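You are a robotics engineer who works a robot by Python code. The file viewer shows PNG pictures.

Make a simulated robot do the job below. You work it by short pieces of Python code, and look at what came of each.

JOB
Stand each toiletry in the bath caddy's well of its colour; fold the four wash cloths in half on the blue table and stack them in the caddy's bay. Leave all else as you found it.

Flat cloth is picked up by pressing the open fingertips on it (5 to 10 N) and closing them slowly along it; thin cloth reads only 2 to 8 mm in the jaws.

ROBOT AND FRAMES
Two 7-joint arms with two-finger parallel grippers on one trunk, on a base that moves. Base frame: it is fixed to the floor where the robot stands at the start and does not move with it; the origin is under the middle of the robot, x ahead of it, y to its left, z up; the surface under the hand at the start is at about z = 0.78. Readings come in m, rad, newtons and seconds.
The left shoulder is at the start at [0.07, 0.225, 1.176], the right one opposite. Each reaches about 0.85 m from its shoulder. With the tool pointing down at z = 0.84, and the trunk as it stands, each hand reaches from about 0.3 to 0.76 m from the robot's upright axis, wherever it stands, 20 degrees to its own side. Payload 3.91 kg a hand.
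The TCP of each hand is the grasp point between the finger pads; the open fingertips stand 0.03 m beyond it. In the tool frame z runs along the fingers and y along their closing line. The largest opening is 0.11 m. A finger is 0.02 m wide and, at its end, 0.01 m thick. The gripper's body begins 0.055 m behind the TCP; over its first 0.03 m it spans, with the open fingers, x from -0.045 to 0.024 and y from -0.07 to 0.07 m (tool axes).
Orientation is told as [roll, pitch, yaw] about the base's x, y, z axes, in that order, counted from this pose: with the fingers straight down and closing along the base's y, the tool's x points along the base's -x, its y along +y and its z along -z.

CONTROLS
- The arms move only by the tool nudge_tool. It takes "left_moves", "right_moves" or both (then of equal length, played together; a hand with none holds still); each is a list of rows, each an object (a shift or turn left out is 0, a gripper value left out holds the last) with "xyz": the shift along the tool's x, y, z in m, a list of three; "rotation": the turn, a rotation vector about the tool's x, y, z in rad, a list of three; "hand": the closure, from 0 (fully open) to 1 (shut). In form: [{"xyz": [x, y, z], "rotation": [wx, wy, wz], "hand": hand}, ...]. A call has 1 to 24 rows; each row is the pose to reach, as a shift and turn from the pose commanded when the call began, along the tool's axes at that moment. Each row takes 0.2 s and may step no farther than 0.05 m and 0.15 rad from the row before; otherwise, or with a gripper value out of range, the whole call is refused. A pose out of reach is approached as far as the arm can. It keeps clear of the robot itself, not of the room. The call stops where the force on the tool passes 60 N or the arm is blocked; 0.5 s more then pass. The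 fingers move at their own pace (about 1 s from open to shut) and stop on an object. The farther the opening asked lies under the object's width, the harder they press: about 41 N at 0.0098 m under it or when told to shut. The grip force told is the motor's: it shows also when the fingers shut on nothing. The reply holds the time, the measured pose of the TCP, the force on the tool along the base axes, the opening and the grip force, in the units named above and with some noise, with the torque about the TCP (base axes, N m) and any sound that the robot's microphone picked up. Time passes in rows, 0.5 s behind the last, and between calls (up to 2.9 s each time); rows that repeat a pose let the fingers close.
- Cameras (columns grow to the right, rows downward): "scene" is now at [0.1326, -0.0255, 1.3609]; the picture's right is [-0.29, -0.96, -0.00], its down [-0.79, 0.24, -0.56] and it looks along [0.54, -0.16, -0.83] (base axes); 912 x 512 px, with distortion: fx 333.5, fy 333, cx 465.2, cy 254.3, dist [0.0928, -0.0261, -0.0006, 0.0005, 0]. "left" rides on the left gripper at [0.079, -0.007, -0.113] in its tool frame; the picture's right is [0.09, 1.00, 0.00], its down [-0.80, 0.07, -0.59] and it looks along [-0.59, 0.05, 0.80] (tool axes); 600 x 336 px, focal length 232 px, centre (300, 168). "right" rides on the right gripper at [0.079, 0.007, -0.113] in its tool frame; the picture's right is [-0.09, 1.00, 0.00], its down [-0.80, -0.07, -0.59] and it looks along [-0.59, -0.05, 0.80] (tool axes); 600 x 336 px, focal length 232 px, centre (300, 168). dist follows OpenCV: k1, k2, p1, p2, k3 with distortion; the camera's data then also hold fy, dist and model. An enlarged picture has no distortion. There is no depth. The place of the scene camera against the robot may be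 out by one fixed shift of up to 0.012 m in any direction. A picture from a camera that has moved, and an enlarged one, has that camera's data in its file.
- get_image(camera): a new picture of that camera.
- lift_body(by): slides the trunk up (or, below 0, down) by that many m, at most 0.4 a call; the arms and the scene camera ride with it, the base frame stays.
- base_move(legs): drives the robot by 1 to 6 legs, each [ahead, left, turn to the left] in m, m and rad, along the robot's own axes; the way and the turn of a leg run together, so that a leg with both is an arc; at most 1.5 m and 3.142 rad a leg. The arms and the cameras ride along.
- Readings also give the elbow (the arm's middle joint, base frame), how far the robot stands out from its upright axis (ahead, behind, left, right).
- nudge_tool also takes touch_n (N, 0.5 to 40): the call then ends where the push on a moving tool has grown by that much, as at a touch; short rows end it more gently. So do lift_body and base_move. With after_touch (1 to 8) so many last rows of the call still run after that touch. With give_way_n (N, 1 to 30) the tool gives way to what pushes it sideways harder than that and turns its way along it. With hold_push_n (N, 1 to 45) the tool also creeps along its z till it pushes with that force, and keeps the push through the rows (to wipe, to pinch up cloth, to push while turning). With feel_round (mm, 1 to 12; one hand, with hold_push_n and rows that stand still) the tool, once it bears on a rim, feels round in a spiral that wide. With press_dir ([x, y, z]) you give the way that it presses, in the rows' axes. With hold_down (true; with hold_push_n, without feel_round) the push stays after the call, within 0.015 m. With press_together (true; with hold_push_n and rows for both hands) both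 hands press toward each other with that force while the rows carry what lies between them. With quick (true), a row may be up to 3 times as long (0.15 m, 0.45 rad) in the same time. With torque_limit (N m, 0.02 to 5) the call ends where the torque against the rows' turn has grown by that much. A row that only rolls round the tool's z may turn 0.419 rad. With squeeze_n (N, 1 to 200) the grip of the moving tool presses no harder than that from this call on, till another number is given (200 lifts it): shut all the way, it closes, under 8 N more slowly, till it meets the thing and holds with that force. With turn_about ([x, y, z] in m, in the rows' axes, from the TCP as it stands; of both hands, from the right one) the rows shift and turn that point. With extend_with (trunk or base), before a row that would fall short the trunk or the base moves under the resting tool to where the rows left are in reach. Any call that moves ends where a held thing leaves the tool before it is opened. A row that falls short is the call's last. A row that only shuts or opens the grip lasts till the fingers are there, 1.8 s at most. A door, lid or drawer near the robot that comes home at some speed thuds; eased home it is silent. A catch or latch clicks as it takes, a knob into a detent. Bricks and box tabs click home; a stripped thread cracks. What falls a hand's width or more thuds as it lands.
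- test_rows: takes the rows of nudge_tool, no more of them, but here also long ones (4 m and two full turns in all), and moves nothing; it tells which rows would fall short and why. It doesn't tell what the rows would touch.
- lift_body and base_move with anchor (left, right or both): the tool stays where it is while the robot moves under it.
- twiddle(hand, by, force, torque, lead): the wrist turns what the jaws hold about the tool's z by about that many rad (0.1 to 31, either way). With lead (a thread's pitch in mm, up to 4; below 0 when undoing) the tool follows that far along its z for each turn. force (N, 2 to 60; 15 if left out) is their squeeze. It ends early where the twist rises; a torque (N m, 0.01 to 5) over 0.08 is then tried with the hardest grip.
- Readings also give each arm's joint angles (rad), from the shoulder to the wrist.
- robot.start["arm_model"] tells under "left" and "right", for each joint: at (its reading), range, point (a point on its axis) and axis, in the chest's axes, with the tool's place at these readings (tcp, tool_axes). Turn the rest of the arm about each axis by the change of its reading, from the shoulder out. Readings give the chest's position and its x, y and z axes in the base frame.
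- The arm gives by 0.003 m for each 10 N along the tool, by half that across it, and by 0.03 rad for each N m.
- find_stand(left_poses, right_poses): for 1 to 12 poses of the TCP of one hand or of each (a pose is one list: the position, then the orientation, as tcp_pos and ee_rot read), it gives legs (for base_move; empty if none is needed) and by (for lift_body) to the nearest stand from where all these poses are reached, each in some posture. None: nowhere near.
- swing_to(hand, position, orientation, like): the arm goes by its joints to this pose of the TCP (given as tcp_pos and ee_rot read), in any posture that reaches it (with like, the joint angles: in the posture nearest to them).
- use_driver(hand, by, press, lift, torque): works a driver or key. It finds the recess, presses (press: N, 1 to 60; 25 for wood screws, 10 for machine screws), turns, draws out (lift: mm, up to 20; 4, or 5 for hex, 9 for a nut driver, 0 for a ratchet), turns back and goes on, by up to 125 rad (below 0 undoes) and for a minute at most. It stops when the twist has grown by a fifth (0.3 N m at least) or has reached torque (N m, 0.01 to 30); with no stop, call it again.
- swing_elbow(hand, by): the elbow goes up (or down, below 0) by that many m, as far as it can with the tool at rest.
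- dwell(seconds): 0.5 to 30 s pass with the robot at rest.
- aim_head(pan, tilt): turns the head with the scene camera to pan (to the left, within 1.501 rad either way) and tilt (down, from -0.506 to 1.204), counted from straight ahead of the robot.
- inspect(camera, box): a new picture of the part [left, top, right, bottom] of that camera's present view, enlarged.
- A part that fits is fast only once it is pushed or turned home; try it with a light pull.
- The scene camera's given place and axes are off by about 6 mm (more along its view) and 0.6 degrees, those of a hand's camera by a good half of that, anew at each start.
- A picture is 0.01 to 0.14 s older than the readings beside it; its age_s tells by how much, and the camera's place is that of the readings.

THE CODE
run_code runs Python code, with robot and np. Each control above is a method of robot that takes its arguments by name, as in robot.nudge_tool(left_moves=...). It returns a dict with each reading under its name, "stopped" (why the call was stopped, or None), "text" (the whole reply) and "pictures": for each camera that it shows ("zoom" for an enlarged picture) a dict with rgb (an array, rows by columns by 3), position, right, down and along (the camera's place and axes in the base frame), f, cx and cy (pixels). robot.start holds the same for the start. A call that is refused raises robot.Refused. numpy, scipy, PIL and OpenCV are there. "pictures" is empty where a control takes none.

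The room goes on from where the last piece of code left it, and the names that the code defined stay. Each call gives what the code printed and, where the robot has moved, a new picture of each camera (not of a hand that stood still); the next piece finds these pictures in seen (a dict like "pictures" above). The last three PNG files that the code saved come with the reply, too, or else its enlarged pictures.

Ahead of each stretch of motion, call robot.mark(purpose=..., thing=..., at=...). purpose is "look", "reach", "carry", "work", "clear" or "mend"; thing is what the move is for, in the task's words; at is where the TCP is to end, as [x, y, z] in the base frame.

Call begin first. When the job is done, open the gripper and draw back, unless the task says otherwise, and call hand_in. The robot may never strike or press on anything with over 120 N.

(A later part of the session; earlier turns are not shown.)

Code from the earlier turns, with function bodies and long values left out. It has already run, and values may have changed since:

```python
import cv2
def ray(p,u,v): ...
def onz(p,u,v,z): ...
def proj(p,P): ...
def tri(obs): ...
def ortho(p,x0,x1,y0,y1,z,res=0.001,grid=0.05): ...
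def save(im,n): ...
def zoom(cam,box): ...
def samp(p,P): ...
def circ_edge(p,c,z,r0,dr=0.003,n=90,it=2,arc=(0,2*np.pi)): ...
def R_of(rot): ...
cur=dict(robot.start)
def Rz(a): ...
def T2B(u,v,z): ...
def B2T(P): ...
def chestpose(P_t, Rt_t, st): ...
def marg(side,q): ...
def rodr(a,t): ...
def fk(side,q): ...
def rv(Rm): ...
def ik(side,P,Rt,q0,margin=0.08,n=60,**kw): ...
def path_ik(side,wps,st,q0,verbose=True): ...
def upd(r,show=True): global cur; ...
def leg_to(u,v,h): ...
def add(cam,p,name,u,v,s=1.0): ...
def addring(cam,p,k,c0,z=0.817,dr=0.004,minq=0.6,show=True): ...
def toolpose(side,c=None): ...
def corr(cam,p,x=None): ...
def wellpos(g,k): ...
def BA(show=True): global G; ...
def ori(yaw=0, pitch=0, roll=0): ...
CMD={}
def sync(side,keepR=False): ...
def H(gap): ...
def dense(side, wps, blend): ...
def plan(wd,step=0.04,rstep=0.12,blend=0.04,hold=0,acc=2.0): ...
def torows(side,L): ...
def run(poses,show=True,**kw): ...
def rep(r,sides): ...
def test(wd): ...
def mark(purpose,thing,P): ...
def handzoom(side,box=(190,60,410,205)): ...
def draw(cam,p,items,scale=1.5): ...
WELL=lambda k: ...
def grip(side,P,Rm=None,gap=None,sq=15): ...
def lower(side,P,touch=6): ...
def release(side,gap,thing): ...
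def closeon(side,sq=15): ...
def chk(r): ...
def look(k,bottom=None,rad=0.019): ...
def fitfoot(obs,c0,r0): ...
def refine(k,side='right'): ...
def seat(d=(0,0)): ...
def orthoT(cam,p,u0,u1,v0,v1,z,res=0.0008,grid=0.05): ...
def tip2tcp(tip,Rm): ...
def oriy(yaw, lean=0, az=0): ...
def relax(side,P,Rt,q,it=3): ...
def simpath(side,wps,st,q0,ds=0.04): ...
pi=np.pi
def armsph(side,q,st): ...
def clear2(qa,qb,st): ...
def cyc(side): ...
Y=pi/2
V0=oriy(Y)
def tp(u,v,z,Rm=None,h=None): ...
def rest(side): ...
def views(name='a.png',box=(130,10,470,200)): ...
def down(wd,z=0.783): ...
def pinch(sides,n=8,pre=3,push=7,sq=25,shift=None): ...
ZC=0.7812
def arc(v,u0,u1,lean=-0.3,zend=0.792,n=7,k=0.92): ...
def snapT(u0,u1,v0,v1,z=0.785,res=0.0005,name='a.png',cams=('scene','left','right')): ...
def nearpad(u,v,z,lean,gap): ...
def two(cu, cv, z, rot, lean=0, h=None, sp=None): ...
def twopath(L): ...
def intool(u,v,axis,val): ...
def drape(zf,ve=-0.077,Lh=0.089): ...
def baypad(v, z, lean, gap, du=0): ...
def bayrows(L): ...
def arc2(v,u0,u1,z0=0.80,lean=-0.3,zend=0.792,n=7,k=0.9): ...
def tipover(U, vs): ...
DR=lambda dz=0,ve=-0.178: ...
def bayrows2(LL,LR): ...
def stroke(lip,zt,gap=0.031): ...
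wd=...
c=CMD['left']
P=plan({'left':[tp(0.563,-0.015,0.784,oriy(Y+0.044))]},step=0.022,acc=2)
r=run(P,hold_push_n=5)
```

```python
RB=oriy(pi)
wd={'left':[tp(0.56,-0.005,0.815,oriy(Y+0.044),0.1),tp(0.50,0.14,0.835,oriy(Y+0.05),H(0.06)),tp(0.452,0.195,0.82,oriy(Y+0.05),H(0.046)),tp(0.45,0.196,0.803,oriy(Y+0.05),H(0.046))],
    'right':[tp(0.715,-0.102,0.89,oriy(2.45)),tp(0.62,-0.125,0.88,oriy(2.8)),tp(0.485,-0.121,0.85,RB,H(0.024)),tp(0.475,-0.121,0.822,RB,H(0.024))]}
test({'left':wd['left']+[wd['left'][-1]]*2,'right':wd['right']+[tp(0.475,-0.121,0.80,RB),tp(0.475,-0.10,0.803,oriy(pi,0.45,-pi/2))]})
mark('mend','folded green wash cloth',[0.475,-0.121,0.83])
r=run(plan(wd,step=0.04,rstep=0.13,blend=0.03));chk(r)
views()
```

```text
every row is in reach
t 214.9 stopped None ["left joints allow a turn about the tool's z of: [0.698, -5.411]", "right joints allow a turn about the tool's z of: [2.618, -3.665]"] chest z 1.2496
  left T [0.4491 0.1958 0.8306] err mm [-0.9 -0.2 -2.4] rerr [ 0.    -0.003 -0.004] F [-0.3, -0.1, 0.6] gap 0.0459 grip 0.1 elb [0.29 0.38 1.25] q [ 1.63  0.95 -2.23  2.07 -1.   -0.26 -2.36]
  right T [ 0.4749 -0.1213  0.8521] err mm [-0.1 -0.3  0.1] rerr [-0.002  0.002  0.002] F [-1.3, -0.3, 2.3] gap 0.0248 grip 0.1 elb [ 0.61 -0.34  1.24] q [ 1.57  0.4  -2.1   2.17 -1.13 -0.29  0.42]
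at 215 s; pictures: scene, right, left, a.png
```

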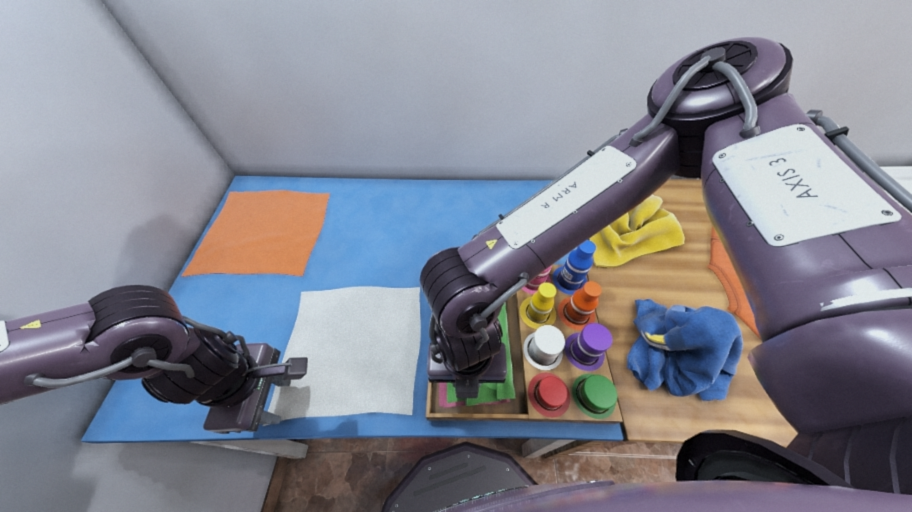

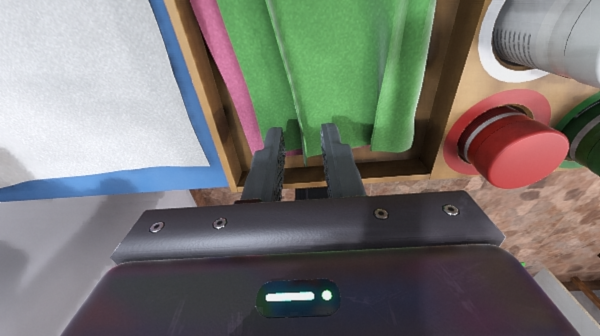

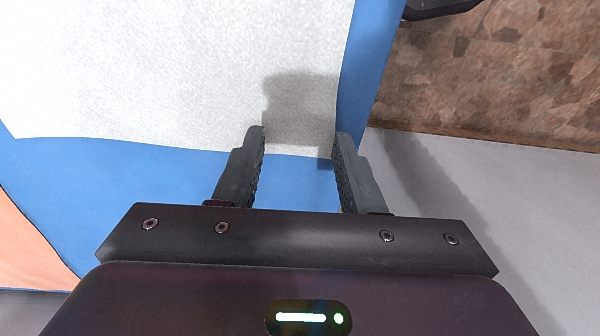

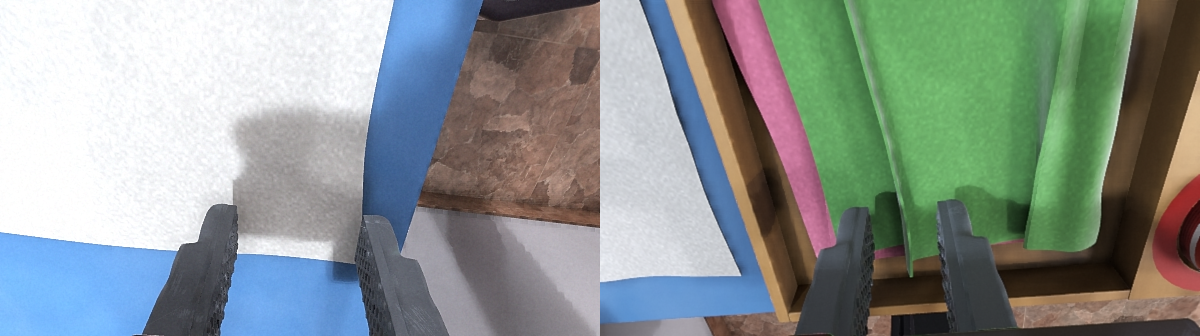

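```python
r=run(plan({'right':[tp(0.475,-0.121,0.8005,RB)]},step=0.012,acc=1),show=False);chk(r)
r=closeon('right',sq=12)
views('b.png')
r=run(plan({'right':[tp(0.475,-0.112,0.805,oriy(pi,0.12,-pi/2)),tp(0.475,-0.096,0.804,oriy(pi,0.35,-pi/2))]},step=0.008,rstep=0.1,acc=1));chk(r)
save(zoom('right',(170,10,450,180))['rgb'],'a.png')
```

```text
t 217.7 stopped None ["right joints allow a turn about the tool's z of: [2.618, -3.491]"] chest z 1.2495
  right T [ 0.4752 -0.1211  0.8304] err mm [ 0.2 -0.1 -0.1] rerr [-0.002  0.002 -0.   ] F [-0.6, -1.3, 0.0] gap 0.0019 grip 40.6 elb [ 0.61 -0.34  1.22] q [ 1.52  0.39 -2.13  2.12 -1.09 -0.33  0.38]
t 220.0 stopped None ["right joints allow a turn about the tool's z of: [2.443, -3.142]"] chest z 1.2489
  right T [ 0.4751 -0.0861  0.8323] err mm [ 0.1 -0.4  0.1] rerr [ 0.001 -0.    -0.002] F [0.3, 0.8, -0.3] gap 0.0019 grip 12.7 elb [ 0.59 -0.21  1.23] q [ 1.56 -0.05 -2.14  1.78 -1.32  0.05  0.54]
at 220 s; pictures: scene, right, b.png, a.png
```

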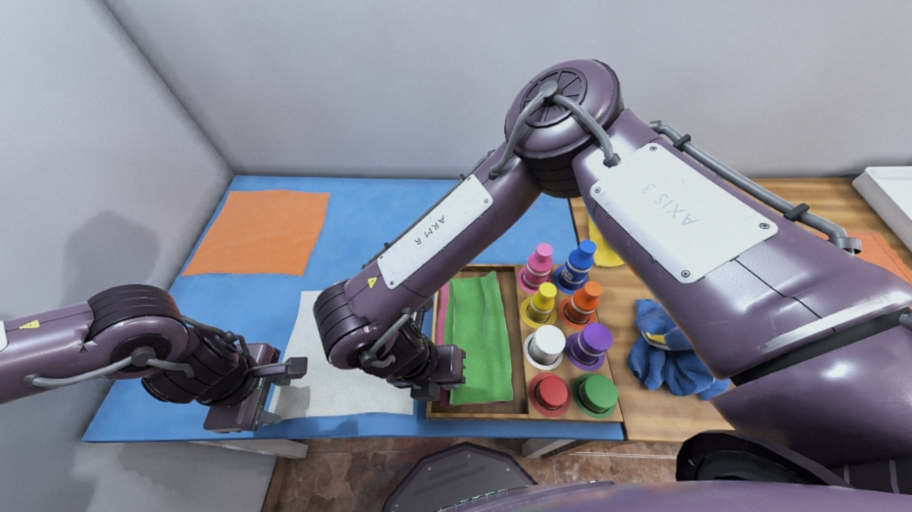

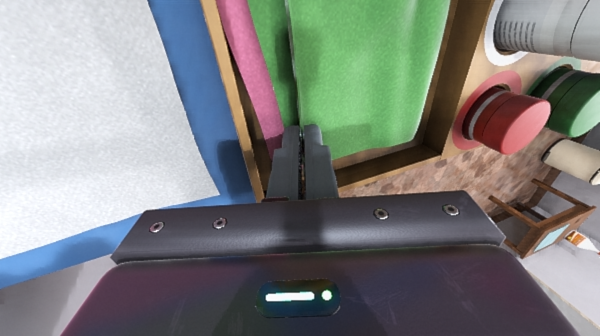

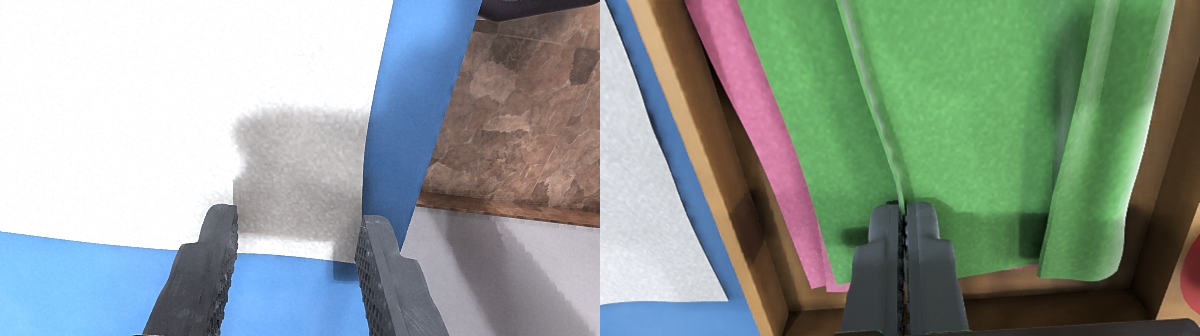

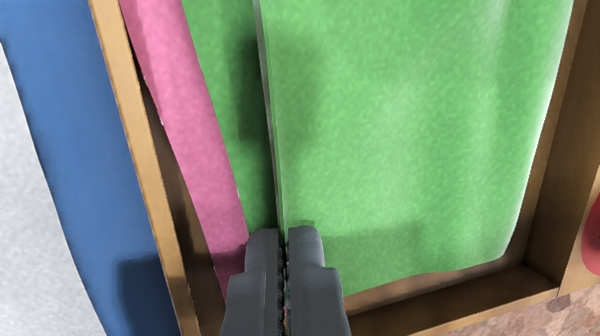

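```python
c=CMD['right'];mark('clear','folded green wash cloth',c[0]+[0,0,0.03])
r=run({'right':[(c[0],c[1],H(0.016))]},show=False)
mark('reach','white wash cloth',[0.46,-0.002,0.811])
VW=oriy(Y+0.05)
r=run(plan({'right':[tp(0.475,-0.088,0.835,oriy(pi,0.3,-pi/2),H(0.02)),tp(0.465,-0.03,0.85,oriy(2.1,0.1,-pi/2),H(0.04)),tp(0.46,-0.002,0.825,VW,H(0.046)),tp(0.46,-0.002,0.803,VW,H(0.046))]},step=0.03,rstep=0.14,blend=0.02));chk(r)
_=snapT(0.39,0.72,-0.23,0.26,z=0.781,res=0.0006)
```

```text
t 224.2 stopped None ["right joints allow a turn about the tool's z of: [1.047, -3.142]"] chest z 1.2495
  right T [ 0.4605 -0.0027  0.8331] err mm [ 0.5 -0.7  0.1] rerr [-0.004  0.002  0.003] F [-0.6, -0.7, 1.7] gap 0.0459 grip 0.0 elb [ 0.59 -0.23  1.21] q [ 1.48  0.02 -2.01  1.8  -1.16 -0.19  2.01]
at 224 s; pictures: scene, right, a.png
```

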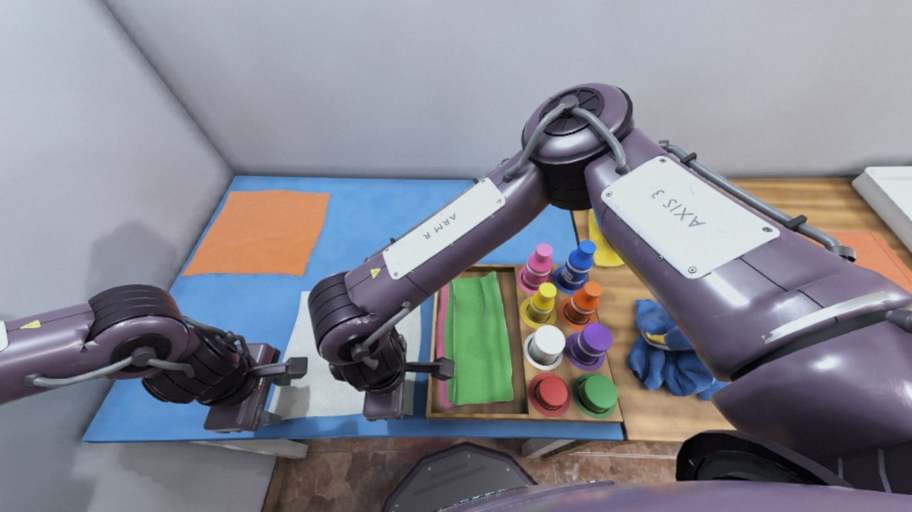

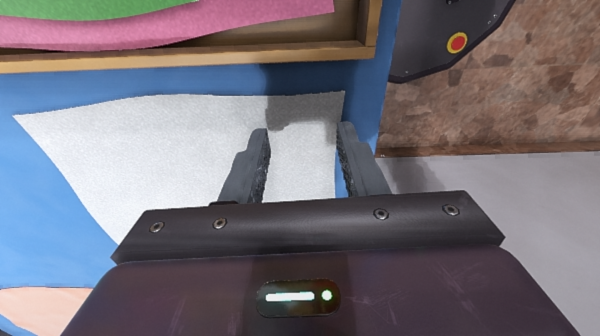

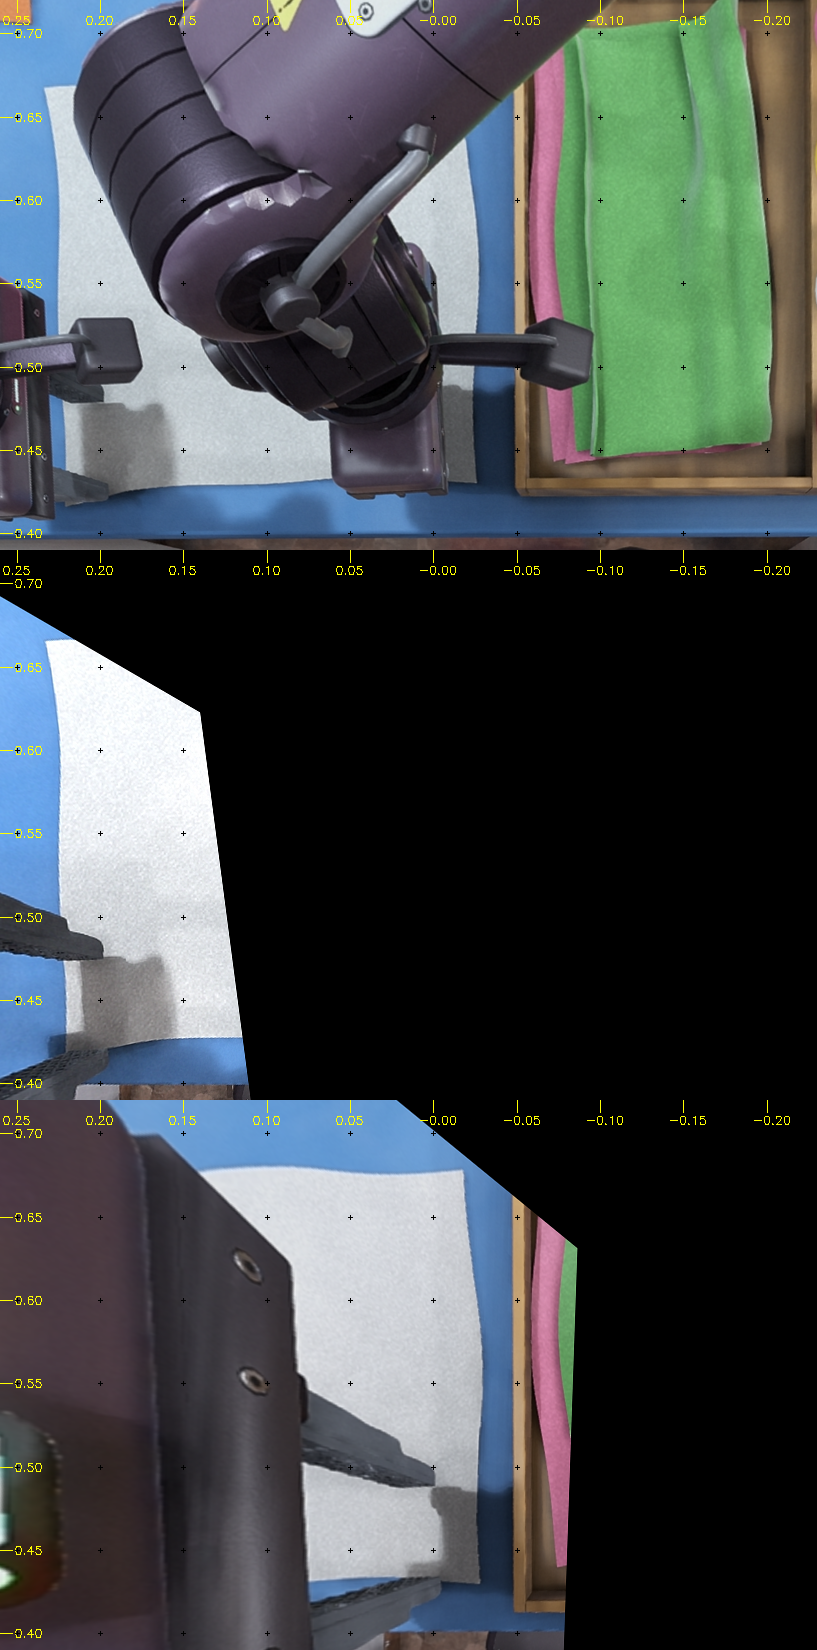

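```python
def arc3(a,b,yaw,lean=-0.25,zend=0.792,n=7,k=0.92):
    a=np.array(a);b=np.array(b);R=np.linalg.norm(b-a)/2;L=[]
    for i in range(1,n+1):
        t=pi*i/n;p=(a+b)/2-(b-a)/2*np.cos(t)
        L.append(tp(p[0],p[1],ZC+k*R*np.sin(t)+(zend-ZC)*(i/n)**3,oriy(yaw,lean*i/n,yaw-Y)))
    return L
sync('left',True);sync('right',True)
mark('work','white wash cloth',[0.61,0.108,0.82])
down({'left':(0.4495,0.196,VW),'right':(0.46,-0.002,VW)},z=0.785)
r=pinch(('left','right'))
views('b.png',box=(230,60,380,170))
assert cur['left_finger_gap']>0.001 and cur['right_finger_gap']>0.001
A={s:CMD[s][0][:2].copy() for s in ('left','right')}
r=run(plan({'left':arc3(A['left'],(0.596,0.207),Y+0.05),'right':arc3(A['right'],(0.607,0.009),Y+0.05)},step=0.02,blend=0.02));chk(r)
views()
_=snapT(0.49,0.69,-0.07,0.26,z=0.781,res=0.0004,name='c.png')
```

```text
t 230.8 stopped None ["left joints allow a turn about the tool's z of: [0.698, -5.585]", "right joints allow a turn about the tool's z of: [1.222, -2.793]"] chest z 1.2492
  left T [0.4495 0.1956 0.8114] err mm [ 0.  -0.4 -3.6] rerr [-0.002 -0.002  0.001] F [0.2, 0.6, 7.7] gap 0.0022 grip 24.9 elb [0.29 0.38 1.23] q [ 1.51  0.96 -2.14  2.02 -1.   -0.29 -2.4 ]
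  right T [ 0.4586 -0.0008  0.8114] err mm [-1.4  1.2 -3.6] rerr [ 0.002  0.    -0.001] F [-1.6, -0.1, 7.4] gap 0.0026 grip 24.7 elb [ 0.59 -0.22  1.2 ] q [ 1.44  0.   -2.05  1.75 -1.12 -0.22  1.98]
t 233.9 stopped None ["left joints allow a turn about the tool's z of: [0.698, -5.76]", "right joints allow a turn about the tool's z of: [1.745, -4.712]"] chest z 1.249
  left T [0.6034 0.207  0.819 ] err mm [-0.  -0.3 -2.1] rerr [-0.002 -0.002 -0.001] F [2.1, -0.9, 1.6] gap 0.0022 grip 24.9 elb [0.42 0.28 1.22] q [ 1.49  0.4  -2.07  1.17 -1.26  0.26 -2.6 ]
  right T [0.6155 0.0089 0.8186] err mm [ 1.1 -0.4 -2.5] rerr [ 0.003 -0.006 -0.001] F [-1.2, 0.6, 0.6] gap 0.0026 grip 24.8 elb [ 0.6  -0.24  1.21] q [ 1.47  0.05 -2.04  1.18 -1.13  0.31  1.41]
at 234 s; pictures: scene, right, left, b.png, a.png, c.png
```

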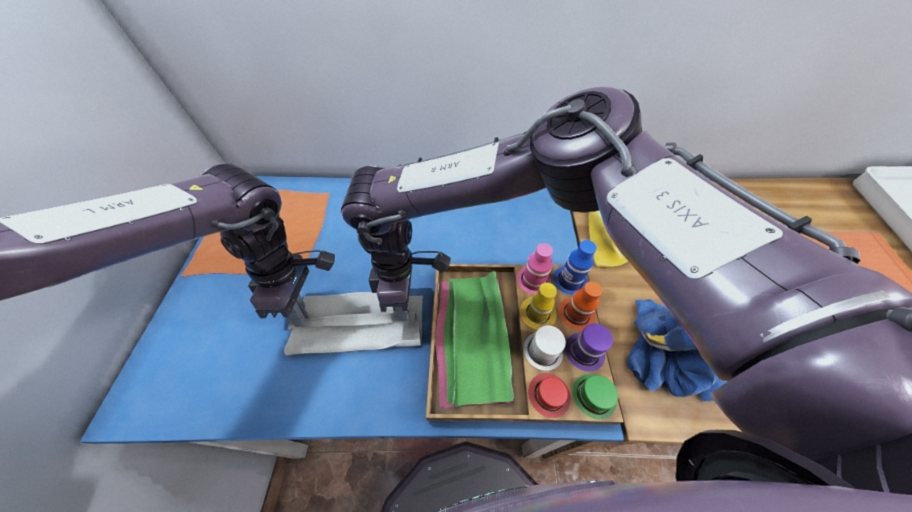

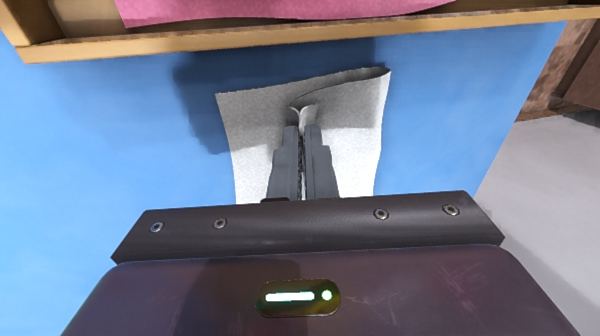

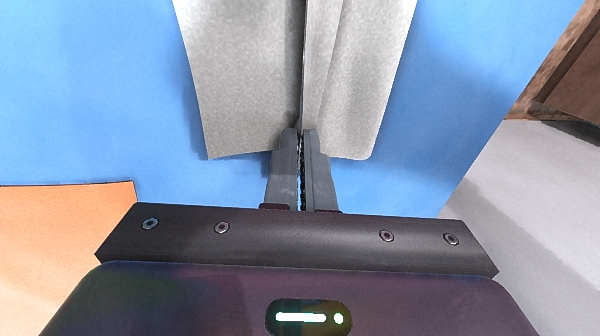

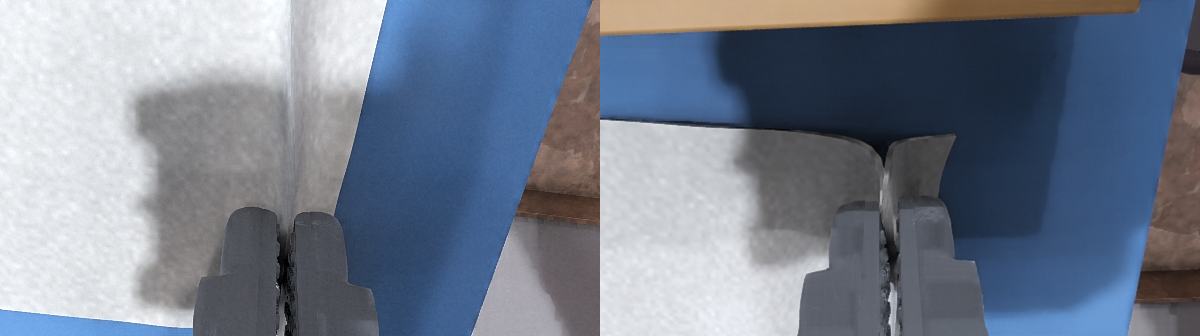

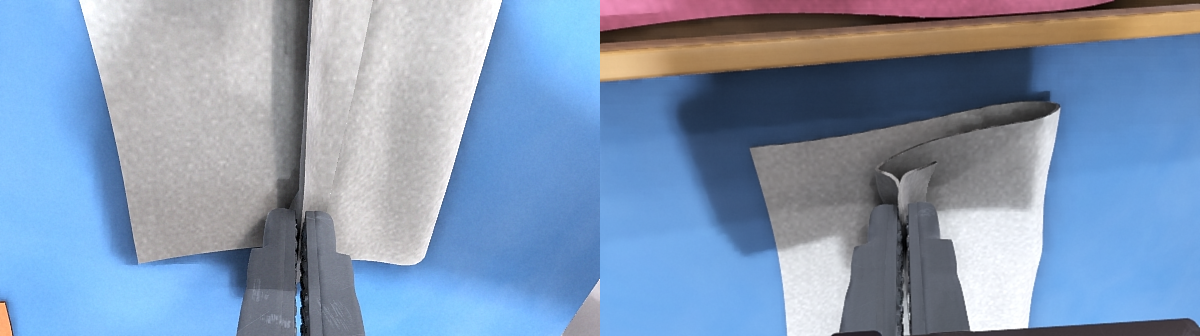

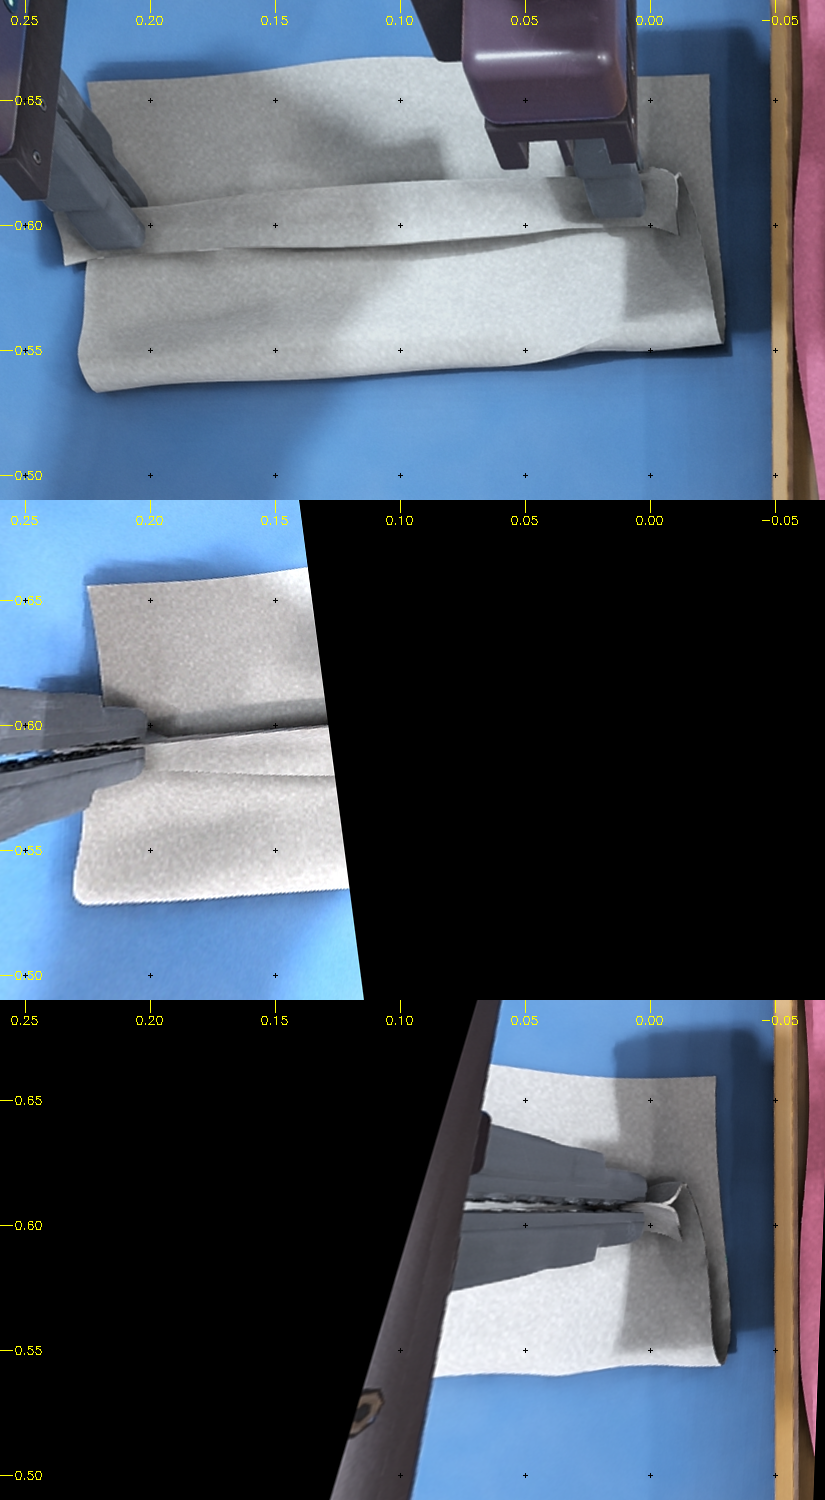

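```python
def letgo(EP,lean=-0.25):
    poses={}
    for s,(u,v) in EP.items():
        c=CMD[s];a=tp(u,v,0.792,oriy(Y,lean),1.0);L=[]
        if np.linalg.norm(c[0]-a[0])>0.003: L=[((c[0]+a[0])/2,a[1],1.0),a]
        else: L=[a,a] if any(np.linalg.norm(CMD[k][0]-tp(*EP[k],0.792,oriy(Y,lean))[0])>0.003 for k in EP) else []
        L+=[tp(u,v,0.793,oriy(Y,lean),H(0.016)),tp(u,v,0.795,oriy(Y,lean+0.03),H(0.03)),tp(u+0.002,v,0.797,oriy(Y,lean+0.1),H(0.045)),tp(u+0.006,v,0.797,oriy(Y,-0.04),H(0.06)),
            nearpad(u-0.021,v,0.790,0.08,0.06),nearpad(u-0.019,v,0.7845,0.17,0.06)]
        poses[s]=L
    return poses
EP={'left':(0.604,0.199),'right':(0.609,0.001)}
r=run(letgo(EP));chk(r)
views()
_=snapT(0.49,0.69,-0.07,0.26,z=0.79,res=0.0004,name='c.png')
```

```text
t 236.2 stopped None ["left joints allow a turn about the tool's z of: [0.698, -5.934]", "right joints allow a turn about the tool's z of: [1.571, -5.061]"] chest z 1.2492
  left T [0.6089 0.1994 0.8185] err mm [-0.6  0.4 -0.6] rerr [ 0.002  0.003 -0.   ] F [-0.5, 1.0, 4.1] gap 0.0599 grip 0.4 elb [0.36 0.34 1.22] q [ 1.5   0.69 -2.05  1.61 -0.92 -0.17 -2.54]
  right T [0.6147 0.0008 0.8183] err mm [ 0.2 -0.2 -0.8] rerr [ 0.002 -0.003 -0.   ] F [-0.6, -0.1, 3.7] gap 0.0603 grip 0.2 elb [ 0.6  -0.25  1.22] q [ 1.52  0.08 -2.09  1.5  -1.07 -0.19  1.73]
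at 236 s; pictures: scene, right, left, a.png, c.png
```

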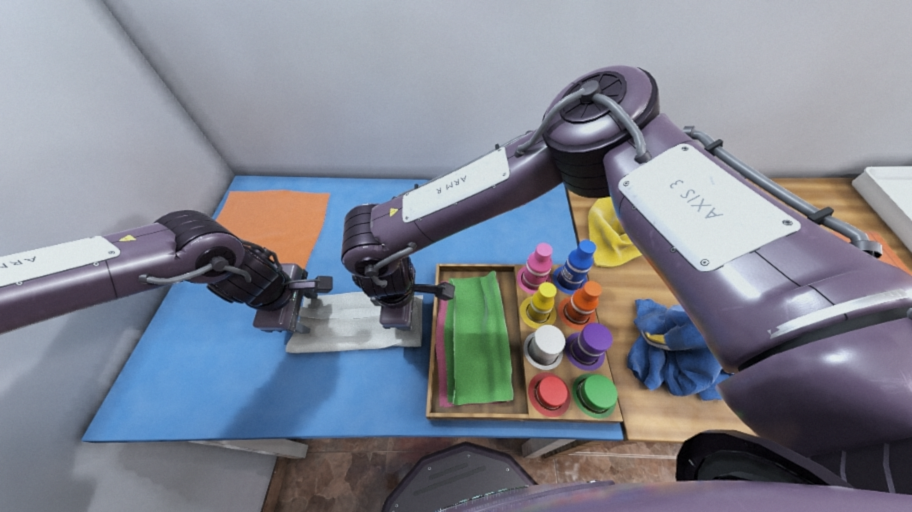

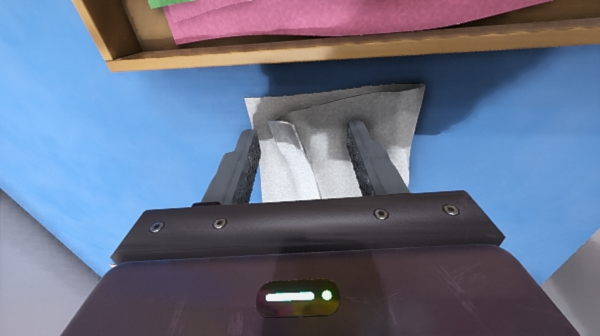

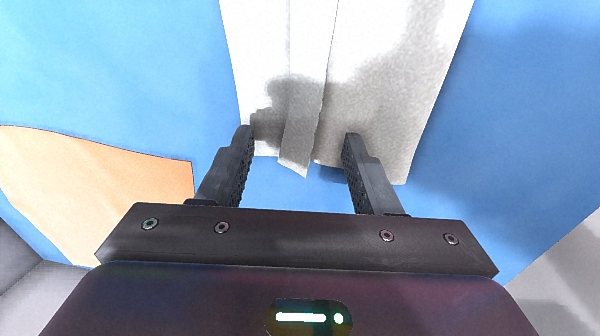

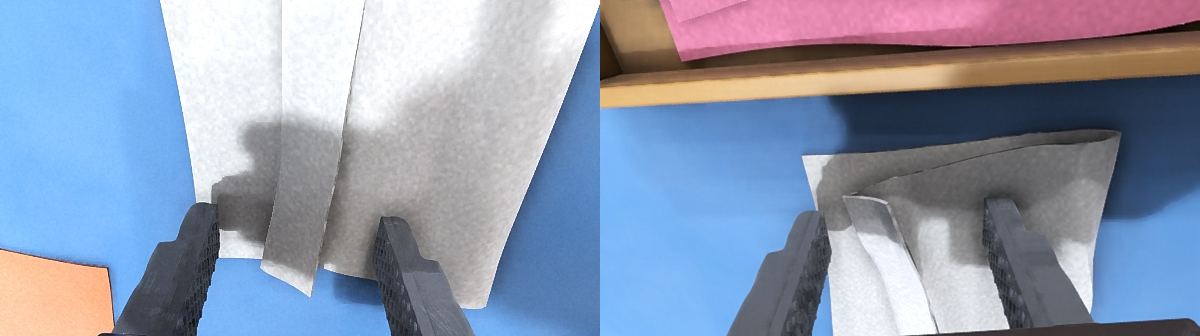

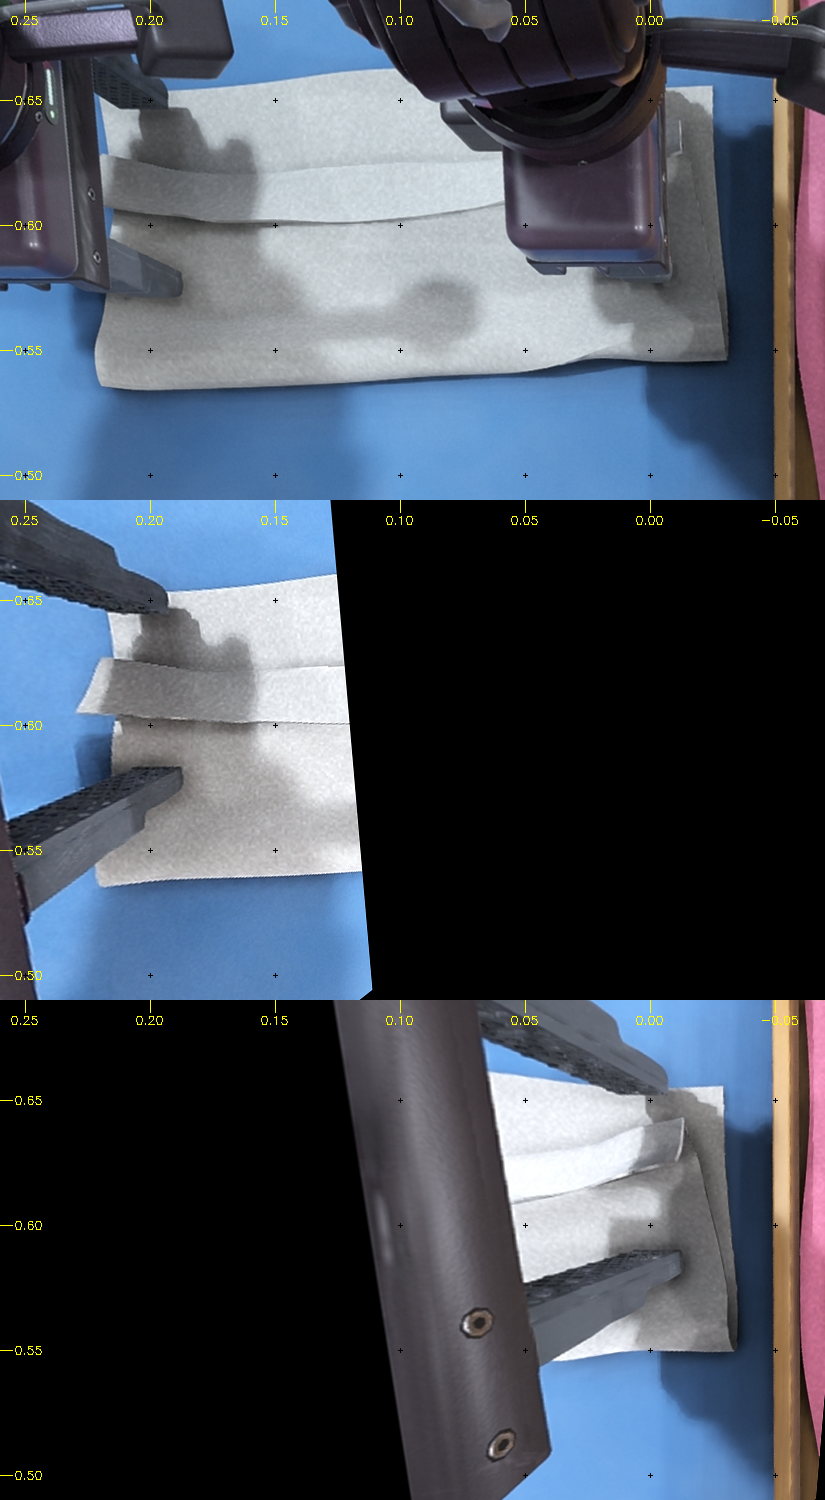

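```python
def scoop(f,v,ln=0.18):
    return [nearpad(f+0.003,v,0.7845,ln,0.06),nearpad(f+0.012,v,0.790,ln,0.06),nearpad(f+0.025,v,0.794,ln,0.06),nearpad(f+0.05,v,0.793,ln,0.06),nearpad(f+0.068,v,0.795,ln,0.06),nearpad(f+0.078,v,0.81,ln,0.055)]
mark('work','white wash cloth',[0.70,0.10,0.845])
wd={'left':[nearpad(0.587,0.199,0.787,0.17,0.06),nearpad(0.590,0.199,0.7845,0.18,0.06)]+scoop(0.603,0.199),
    'right':[nearpad(0.598,0.003,0.793,0.17,0.06),nearpad(0.611,0.003,0.7845,0.18,0.06)]+scoop(0.622,0.003)}
r=run(plan(wd,step=0.007,blend=0.004,acc=1),show=False);chk(r)
mark('reach','folded white wash cloth',[0.565,0.096,0.811])
r=run(plan({'left':[tp(0.695,0.197,0.845,oriy(Y,0.1)),tp(0.57,0.192,0.845,V0,H(0.033)),tp(0.556,0.192,0.812)],'right':[tp(0.71,0.001,0.845,oriy(Y,0.1)),tp(0.585,-0.005,0.845,V0,H(0.033)),tp(0.568,-0.005,0.812)]},step=0.03,blend=0.025));chk(r)
views('b.png')
_=snapT(0.50,0.70,-0.07,0.26,res=0.0004)
```

```text
t 244.2 stopped None ["left joints allow a turn about the tool's z of: [0.698, -5.585]", "right joints allow a turn about the tool's z of: [1.396, -5.061]"] chest z 1.2549
  left T [0.5561 0.1927 0.8395] err mm [ 0.1  0.7 -2.5] rerr [-0.002 -0.003 -0.001] F [0.5, 0.4, 1.6] gap 0.0329 grip 0.0 elb [0.36 0.35 1.24] q [ 1.55  0.72 -2.05  1.72 -1.08 -0.09 -2.46]
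  right T [ 0.5693 -0.0054  0.8397] err mm [ 1.3 -0.4 -2.3] rerr [-0.002 -0.005 -0.   ] F [-0.9, -1.4, 1.3] gap 0.0333 grip 0.1 elb [ 0.6  -0.26  1.23] q [ 1.52  0.14 -2.01  1.6  -1.12 -0.07  1.75]
at 244 s; pictures: scene, right, left, b.png, a.png
```

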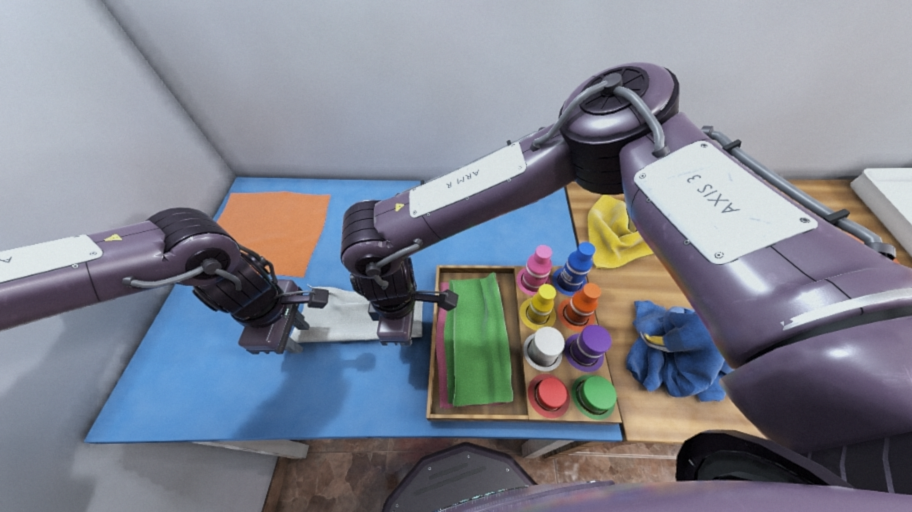

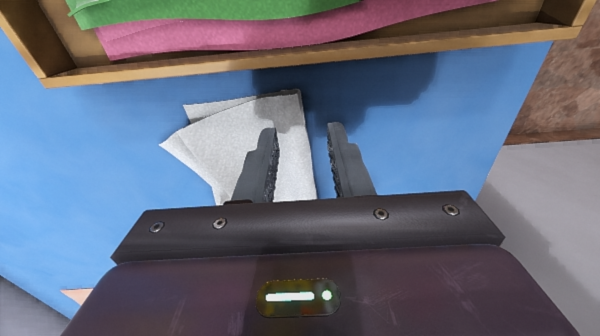

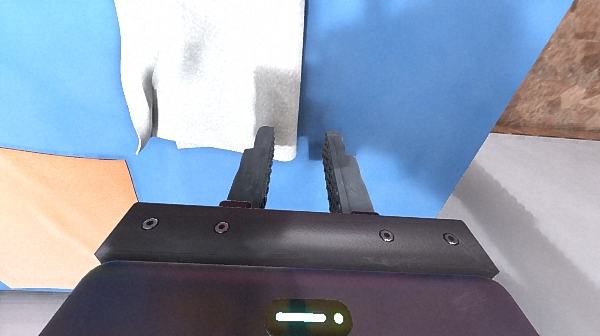

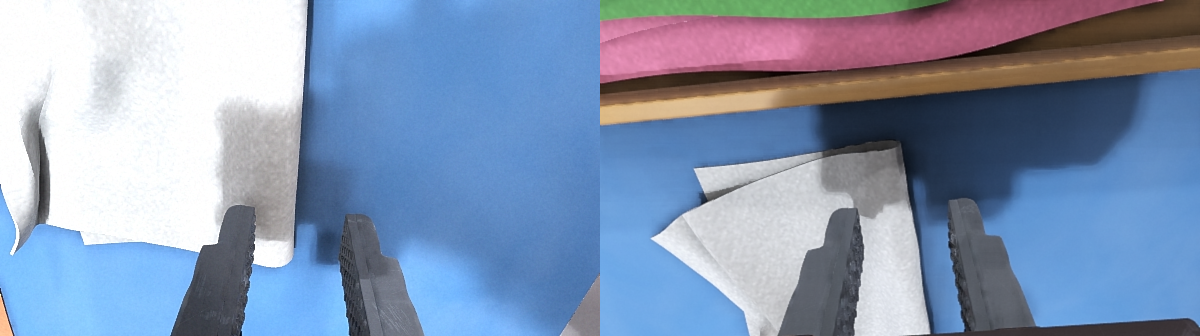

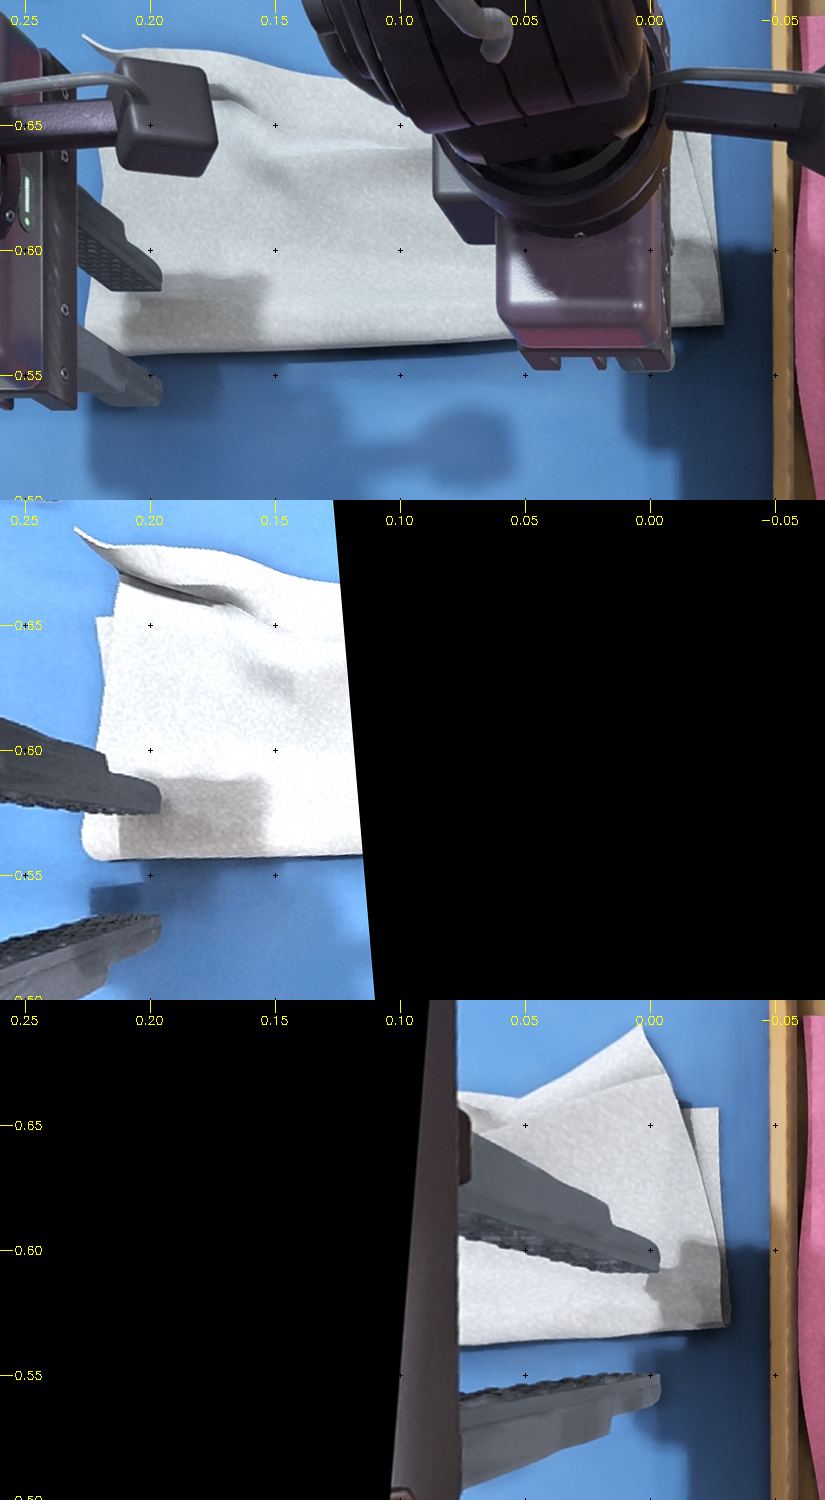

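```python
a=zoom('left',(95,0,275,175))['rgb'];b=zoom('right',(140,80,320,210))['rgb']
def enh(im):
    g=cv2.cvtColor(im,cv2.COLOR_RGB2LAB);g[...,0]=cv2.createCLAHE(3.0,(3,3)).apply(g[...,0]);return cv2.cvtColor(g,cv2.COLOR_LAB2RGB)
save(cv2.resize(np.hstack([enh(a),enh(b)]),None,fx=1.3,fy=1.3,interpolation=cv2.INTER_CUBIC),'a.png')
save(enh(zoom('scene',(280,270,440,355))['rgb']),'b.png')
```

```text
at 244 s; pictures: a.png, b.png
```

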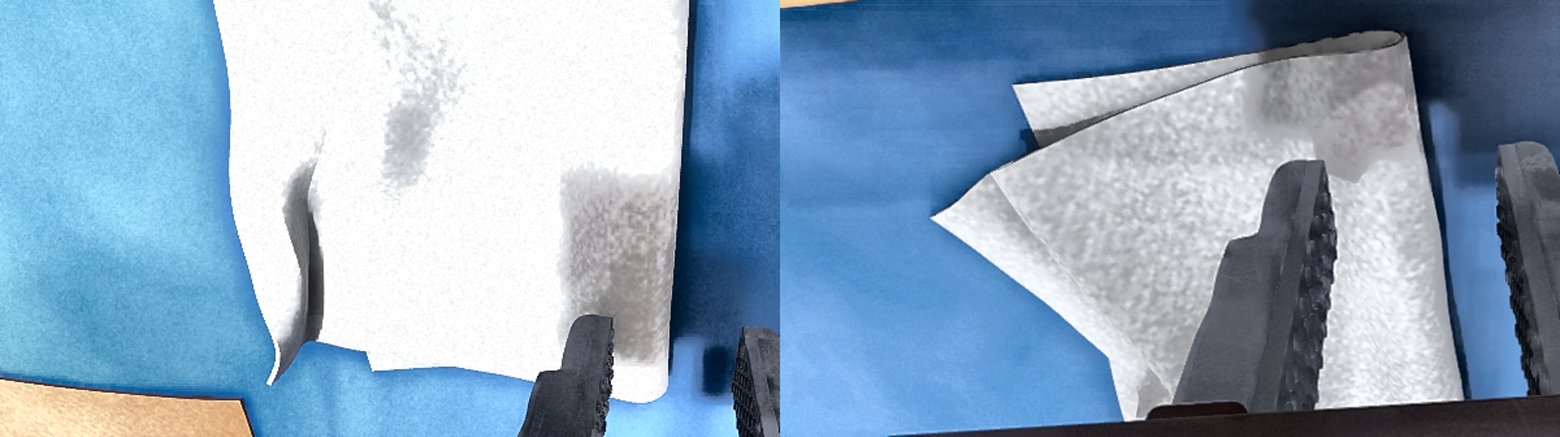

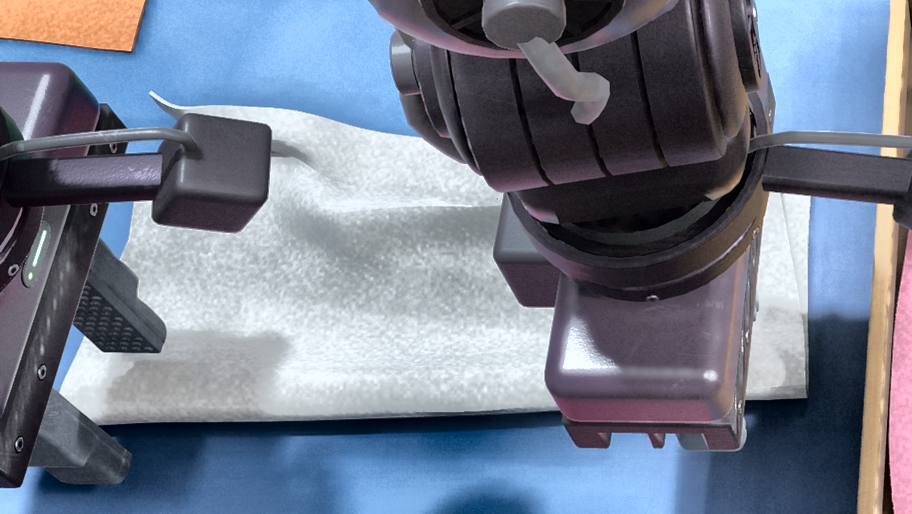

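```python
def farpad(u,v,z,lean,gap):
    Rm=oriy(Y,lean);d=Rm[:,1]*(1 if Rm[0,1]>0 else -1)
    return (np.array([u,v,z])-d*gap/2-0.03*Rm[:,2],Rm,H(gap))
for s in ('left','right'): sync(s,True)
mark('mend','white wash cloth',[0.55,0.096,0.815])
r=run(plan({'left':[farpad(0.603,0.193,0.803,0,0.058),farpad(0.606,0.193,0.785,0,0.058)],'right':[farpad(0.62,-0.003,0.803,0,0.06),farpad(0.624,-0.003,0.785,0,0.06)]},step=0.014,blend=0.01,acc=1),show=False);chk(r)
r=run(plan({'left':[farpad(0.568,0.193,0.785,0,0.04)],'right':[farpad(0.572,-0.005,0.785,0,0.04)]},step=0.006,acc=1));chk(r)
views('b.png')
_=snapT(0.50,0.70,-0.07,0.26,res=0.0004)
```

```text
t 247.6 stopped None ["left joints allow a turn about the tool's z of: [0.698, -5.585]", "right joints allow a turn about the tool's z of: [1.396, -5.061]"] chest z 1.2549
  left T [0.548  0.1927 0.815 ] err mm [-0.  -0.3 -0. ] rerr [-0.002  0.    -0.001] F [0.6, -0.3, -0.6] gap 0.04 grip 0.0 elb [0.35 0.35 1.23] q [ 1.5   0.71 -2.06  1.7  -1.04 -0.12 -2.48]
  right T [ 0.5522 -0.0052  0.8149] err mm [ 0.2 -0.2 -0.1] rerr [ 0.002 -0.002 -0.001] F [-1.0, 0.6, 1.9] gap 0.0403 grip 0.0 elb [ 0.6  -0.26  1.21] q [ 1.45  0.12 -2.02  1.58 -1.1  -0.13  1.76]
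at 248 s; pictures: scene, right, left, b.png, a.png
```

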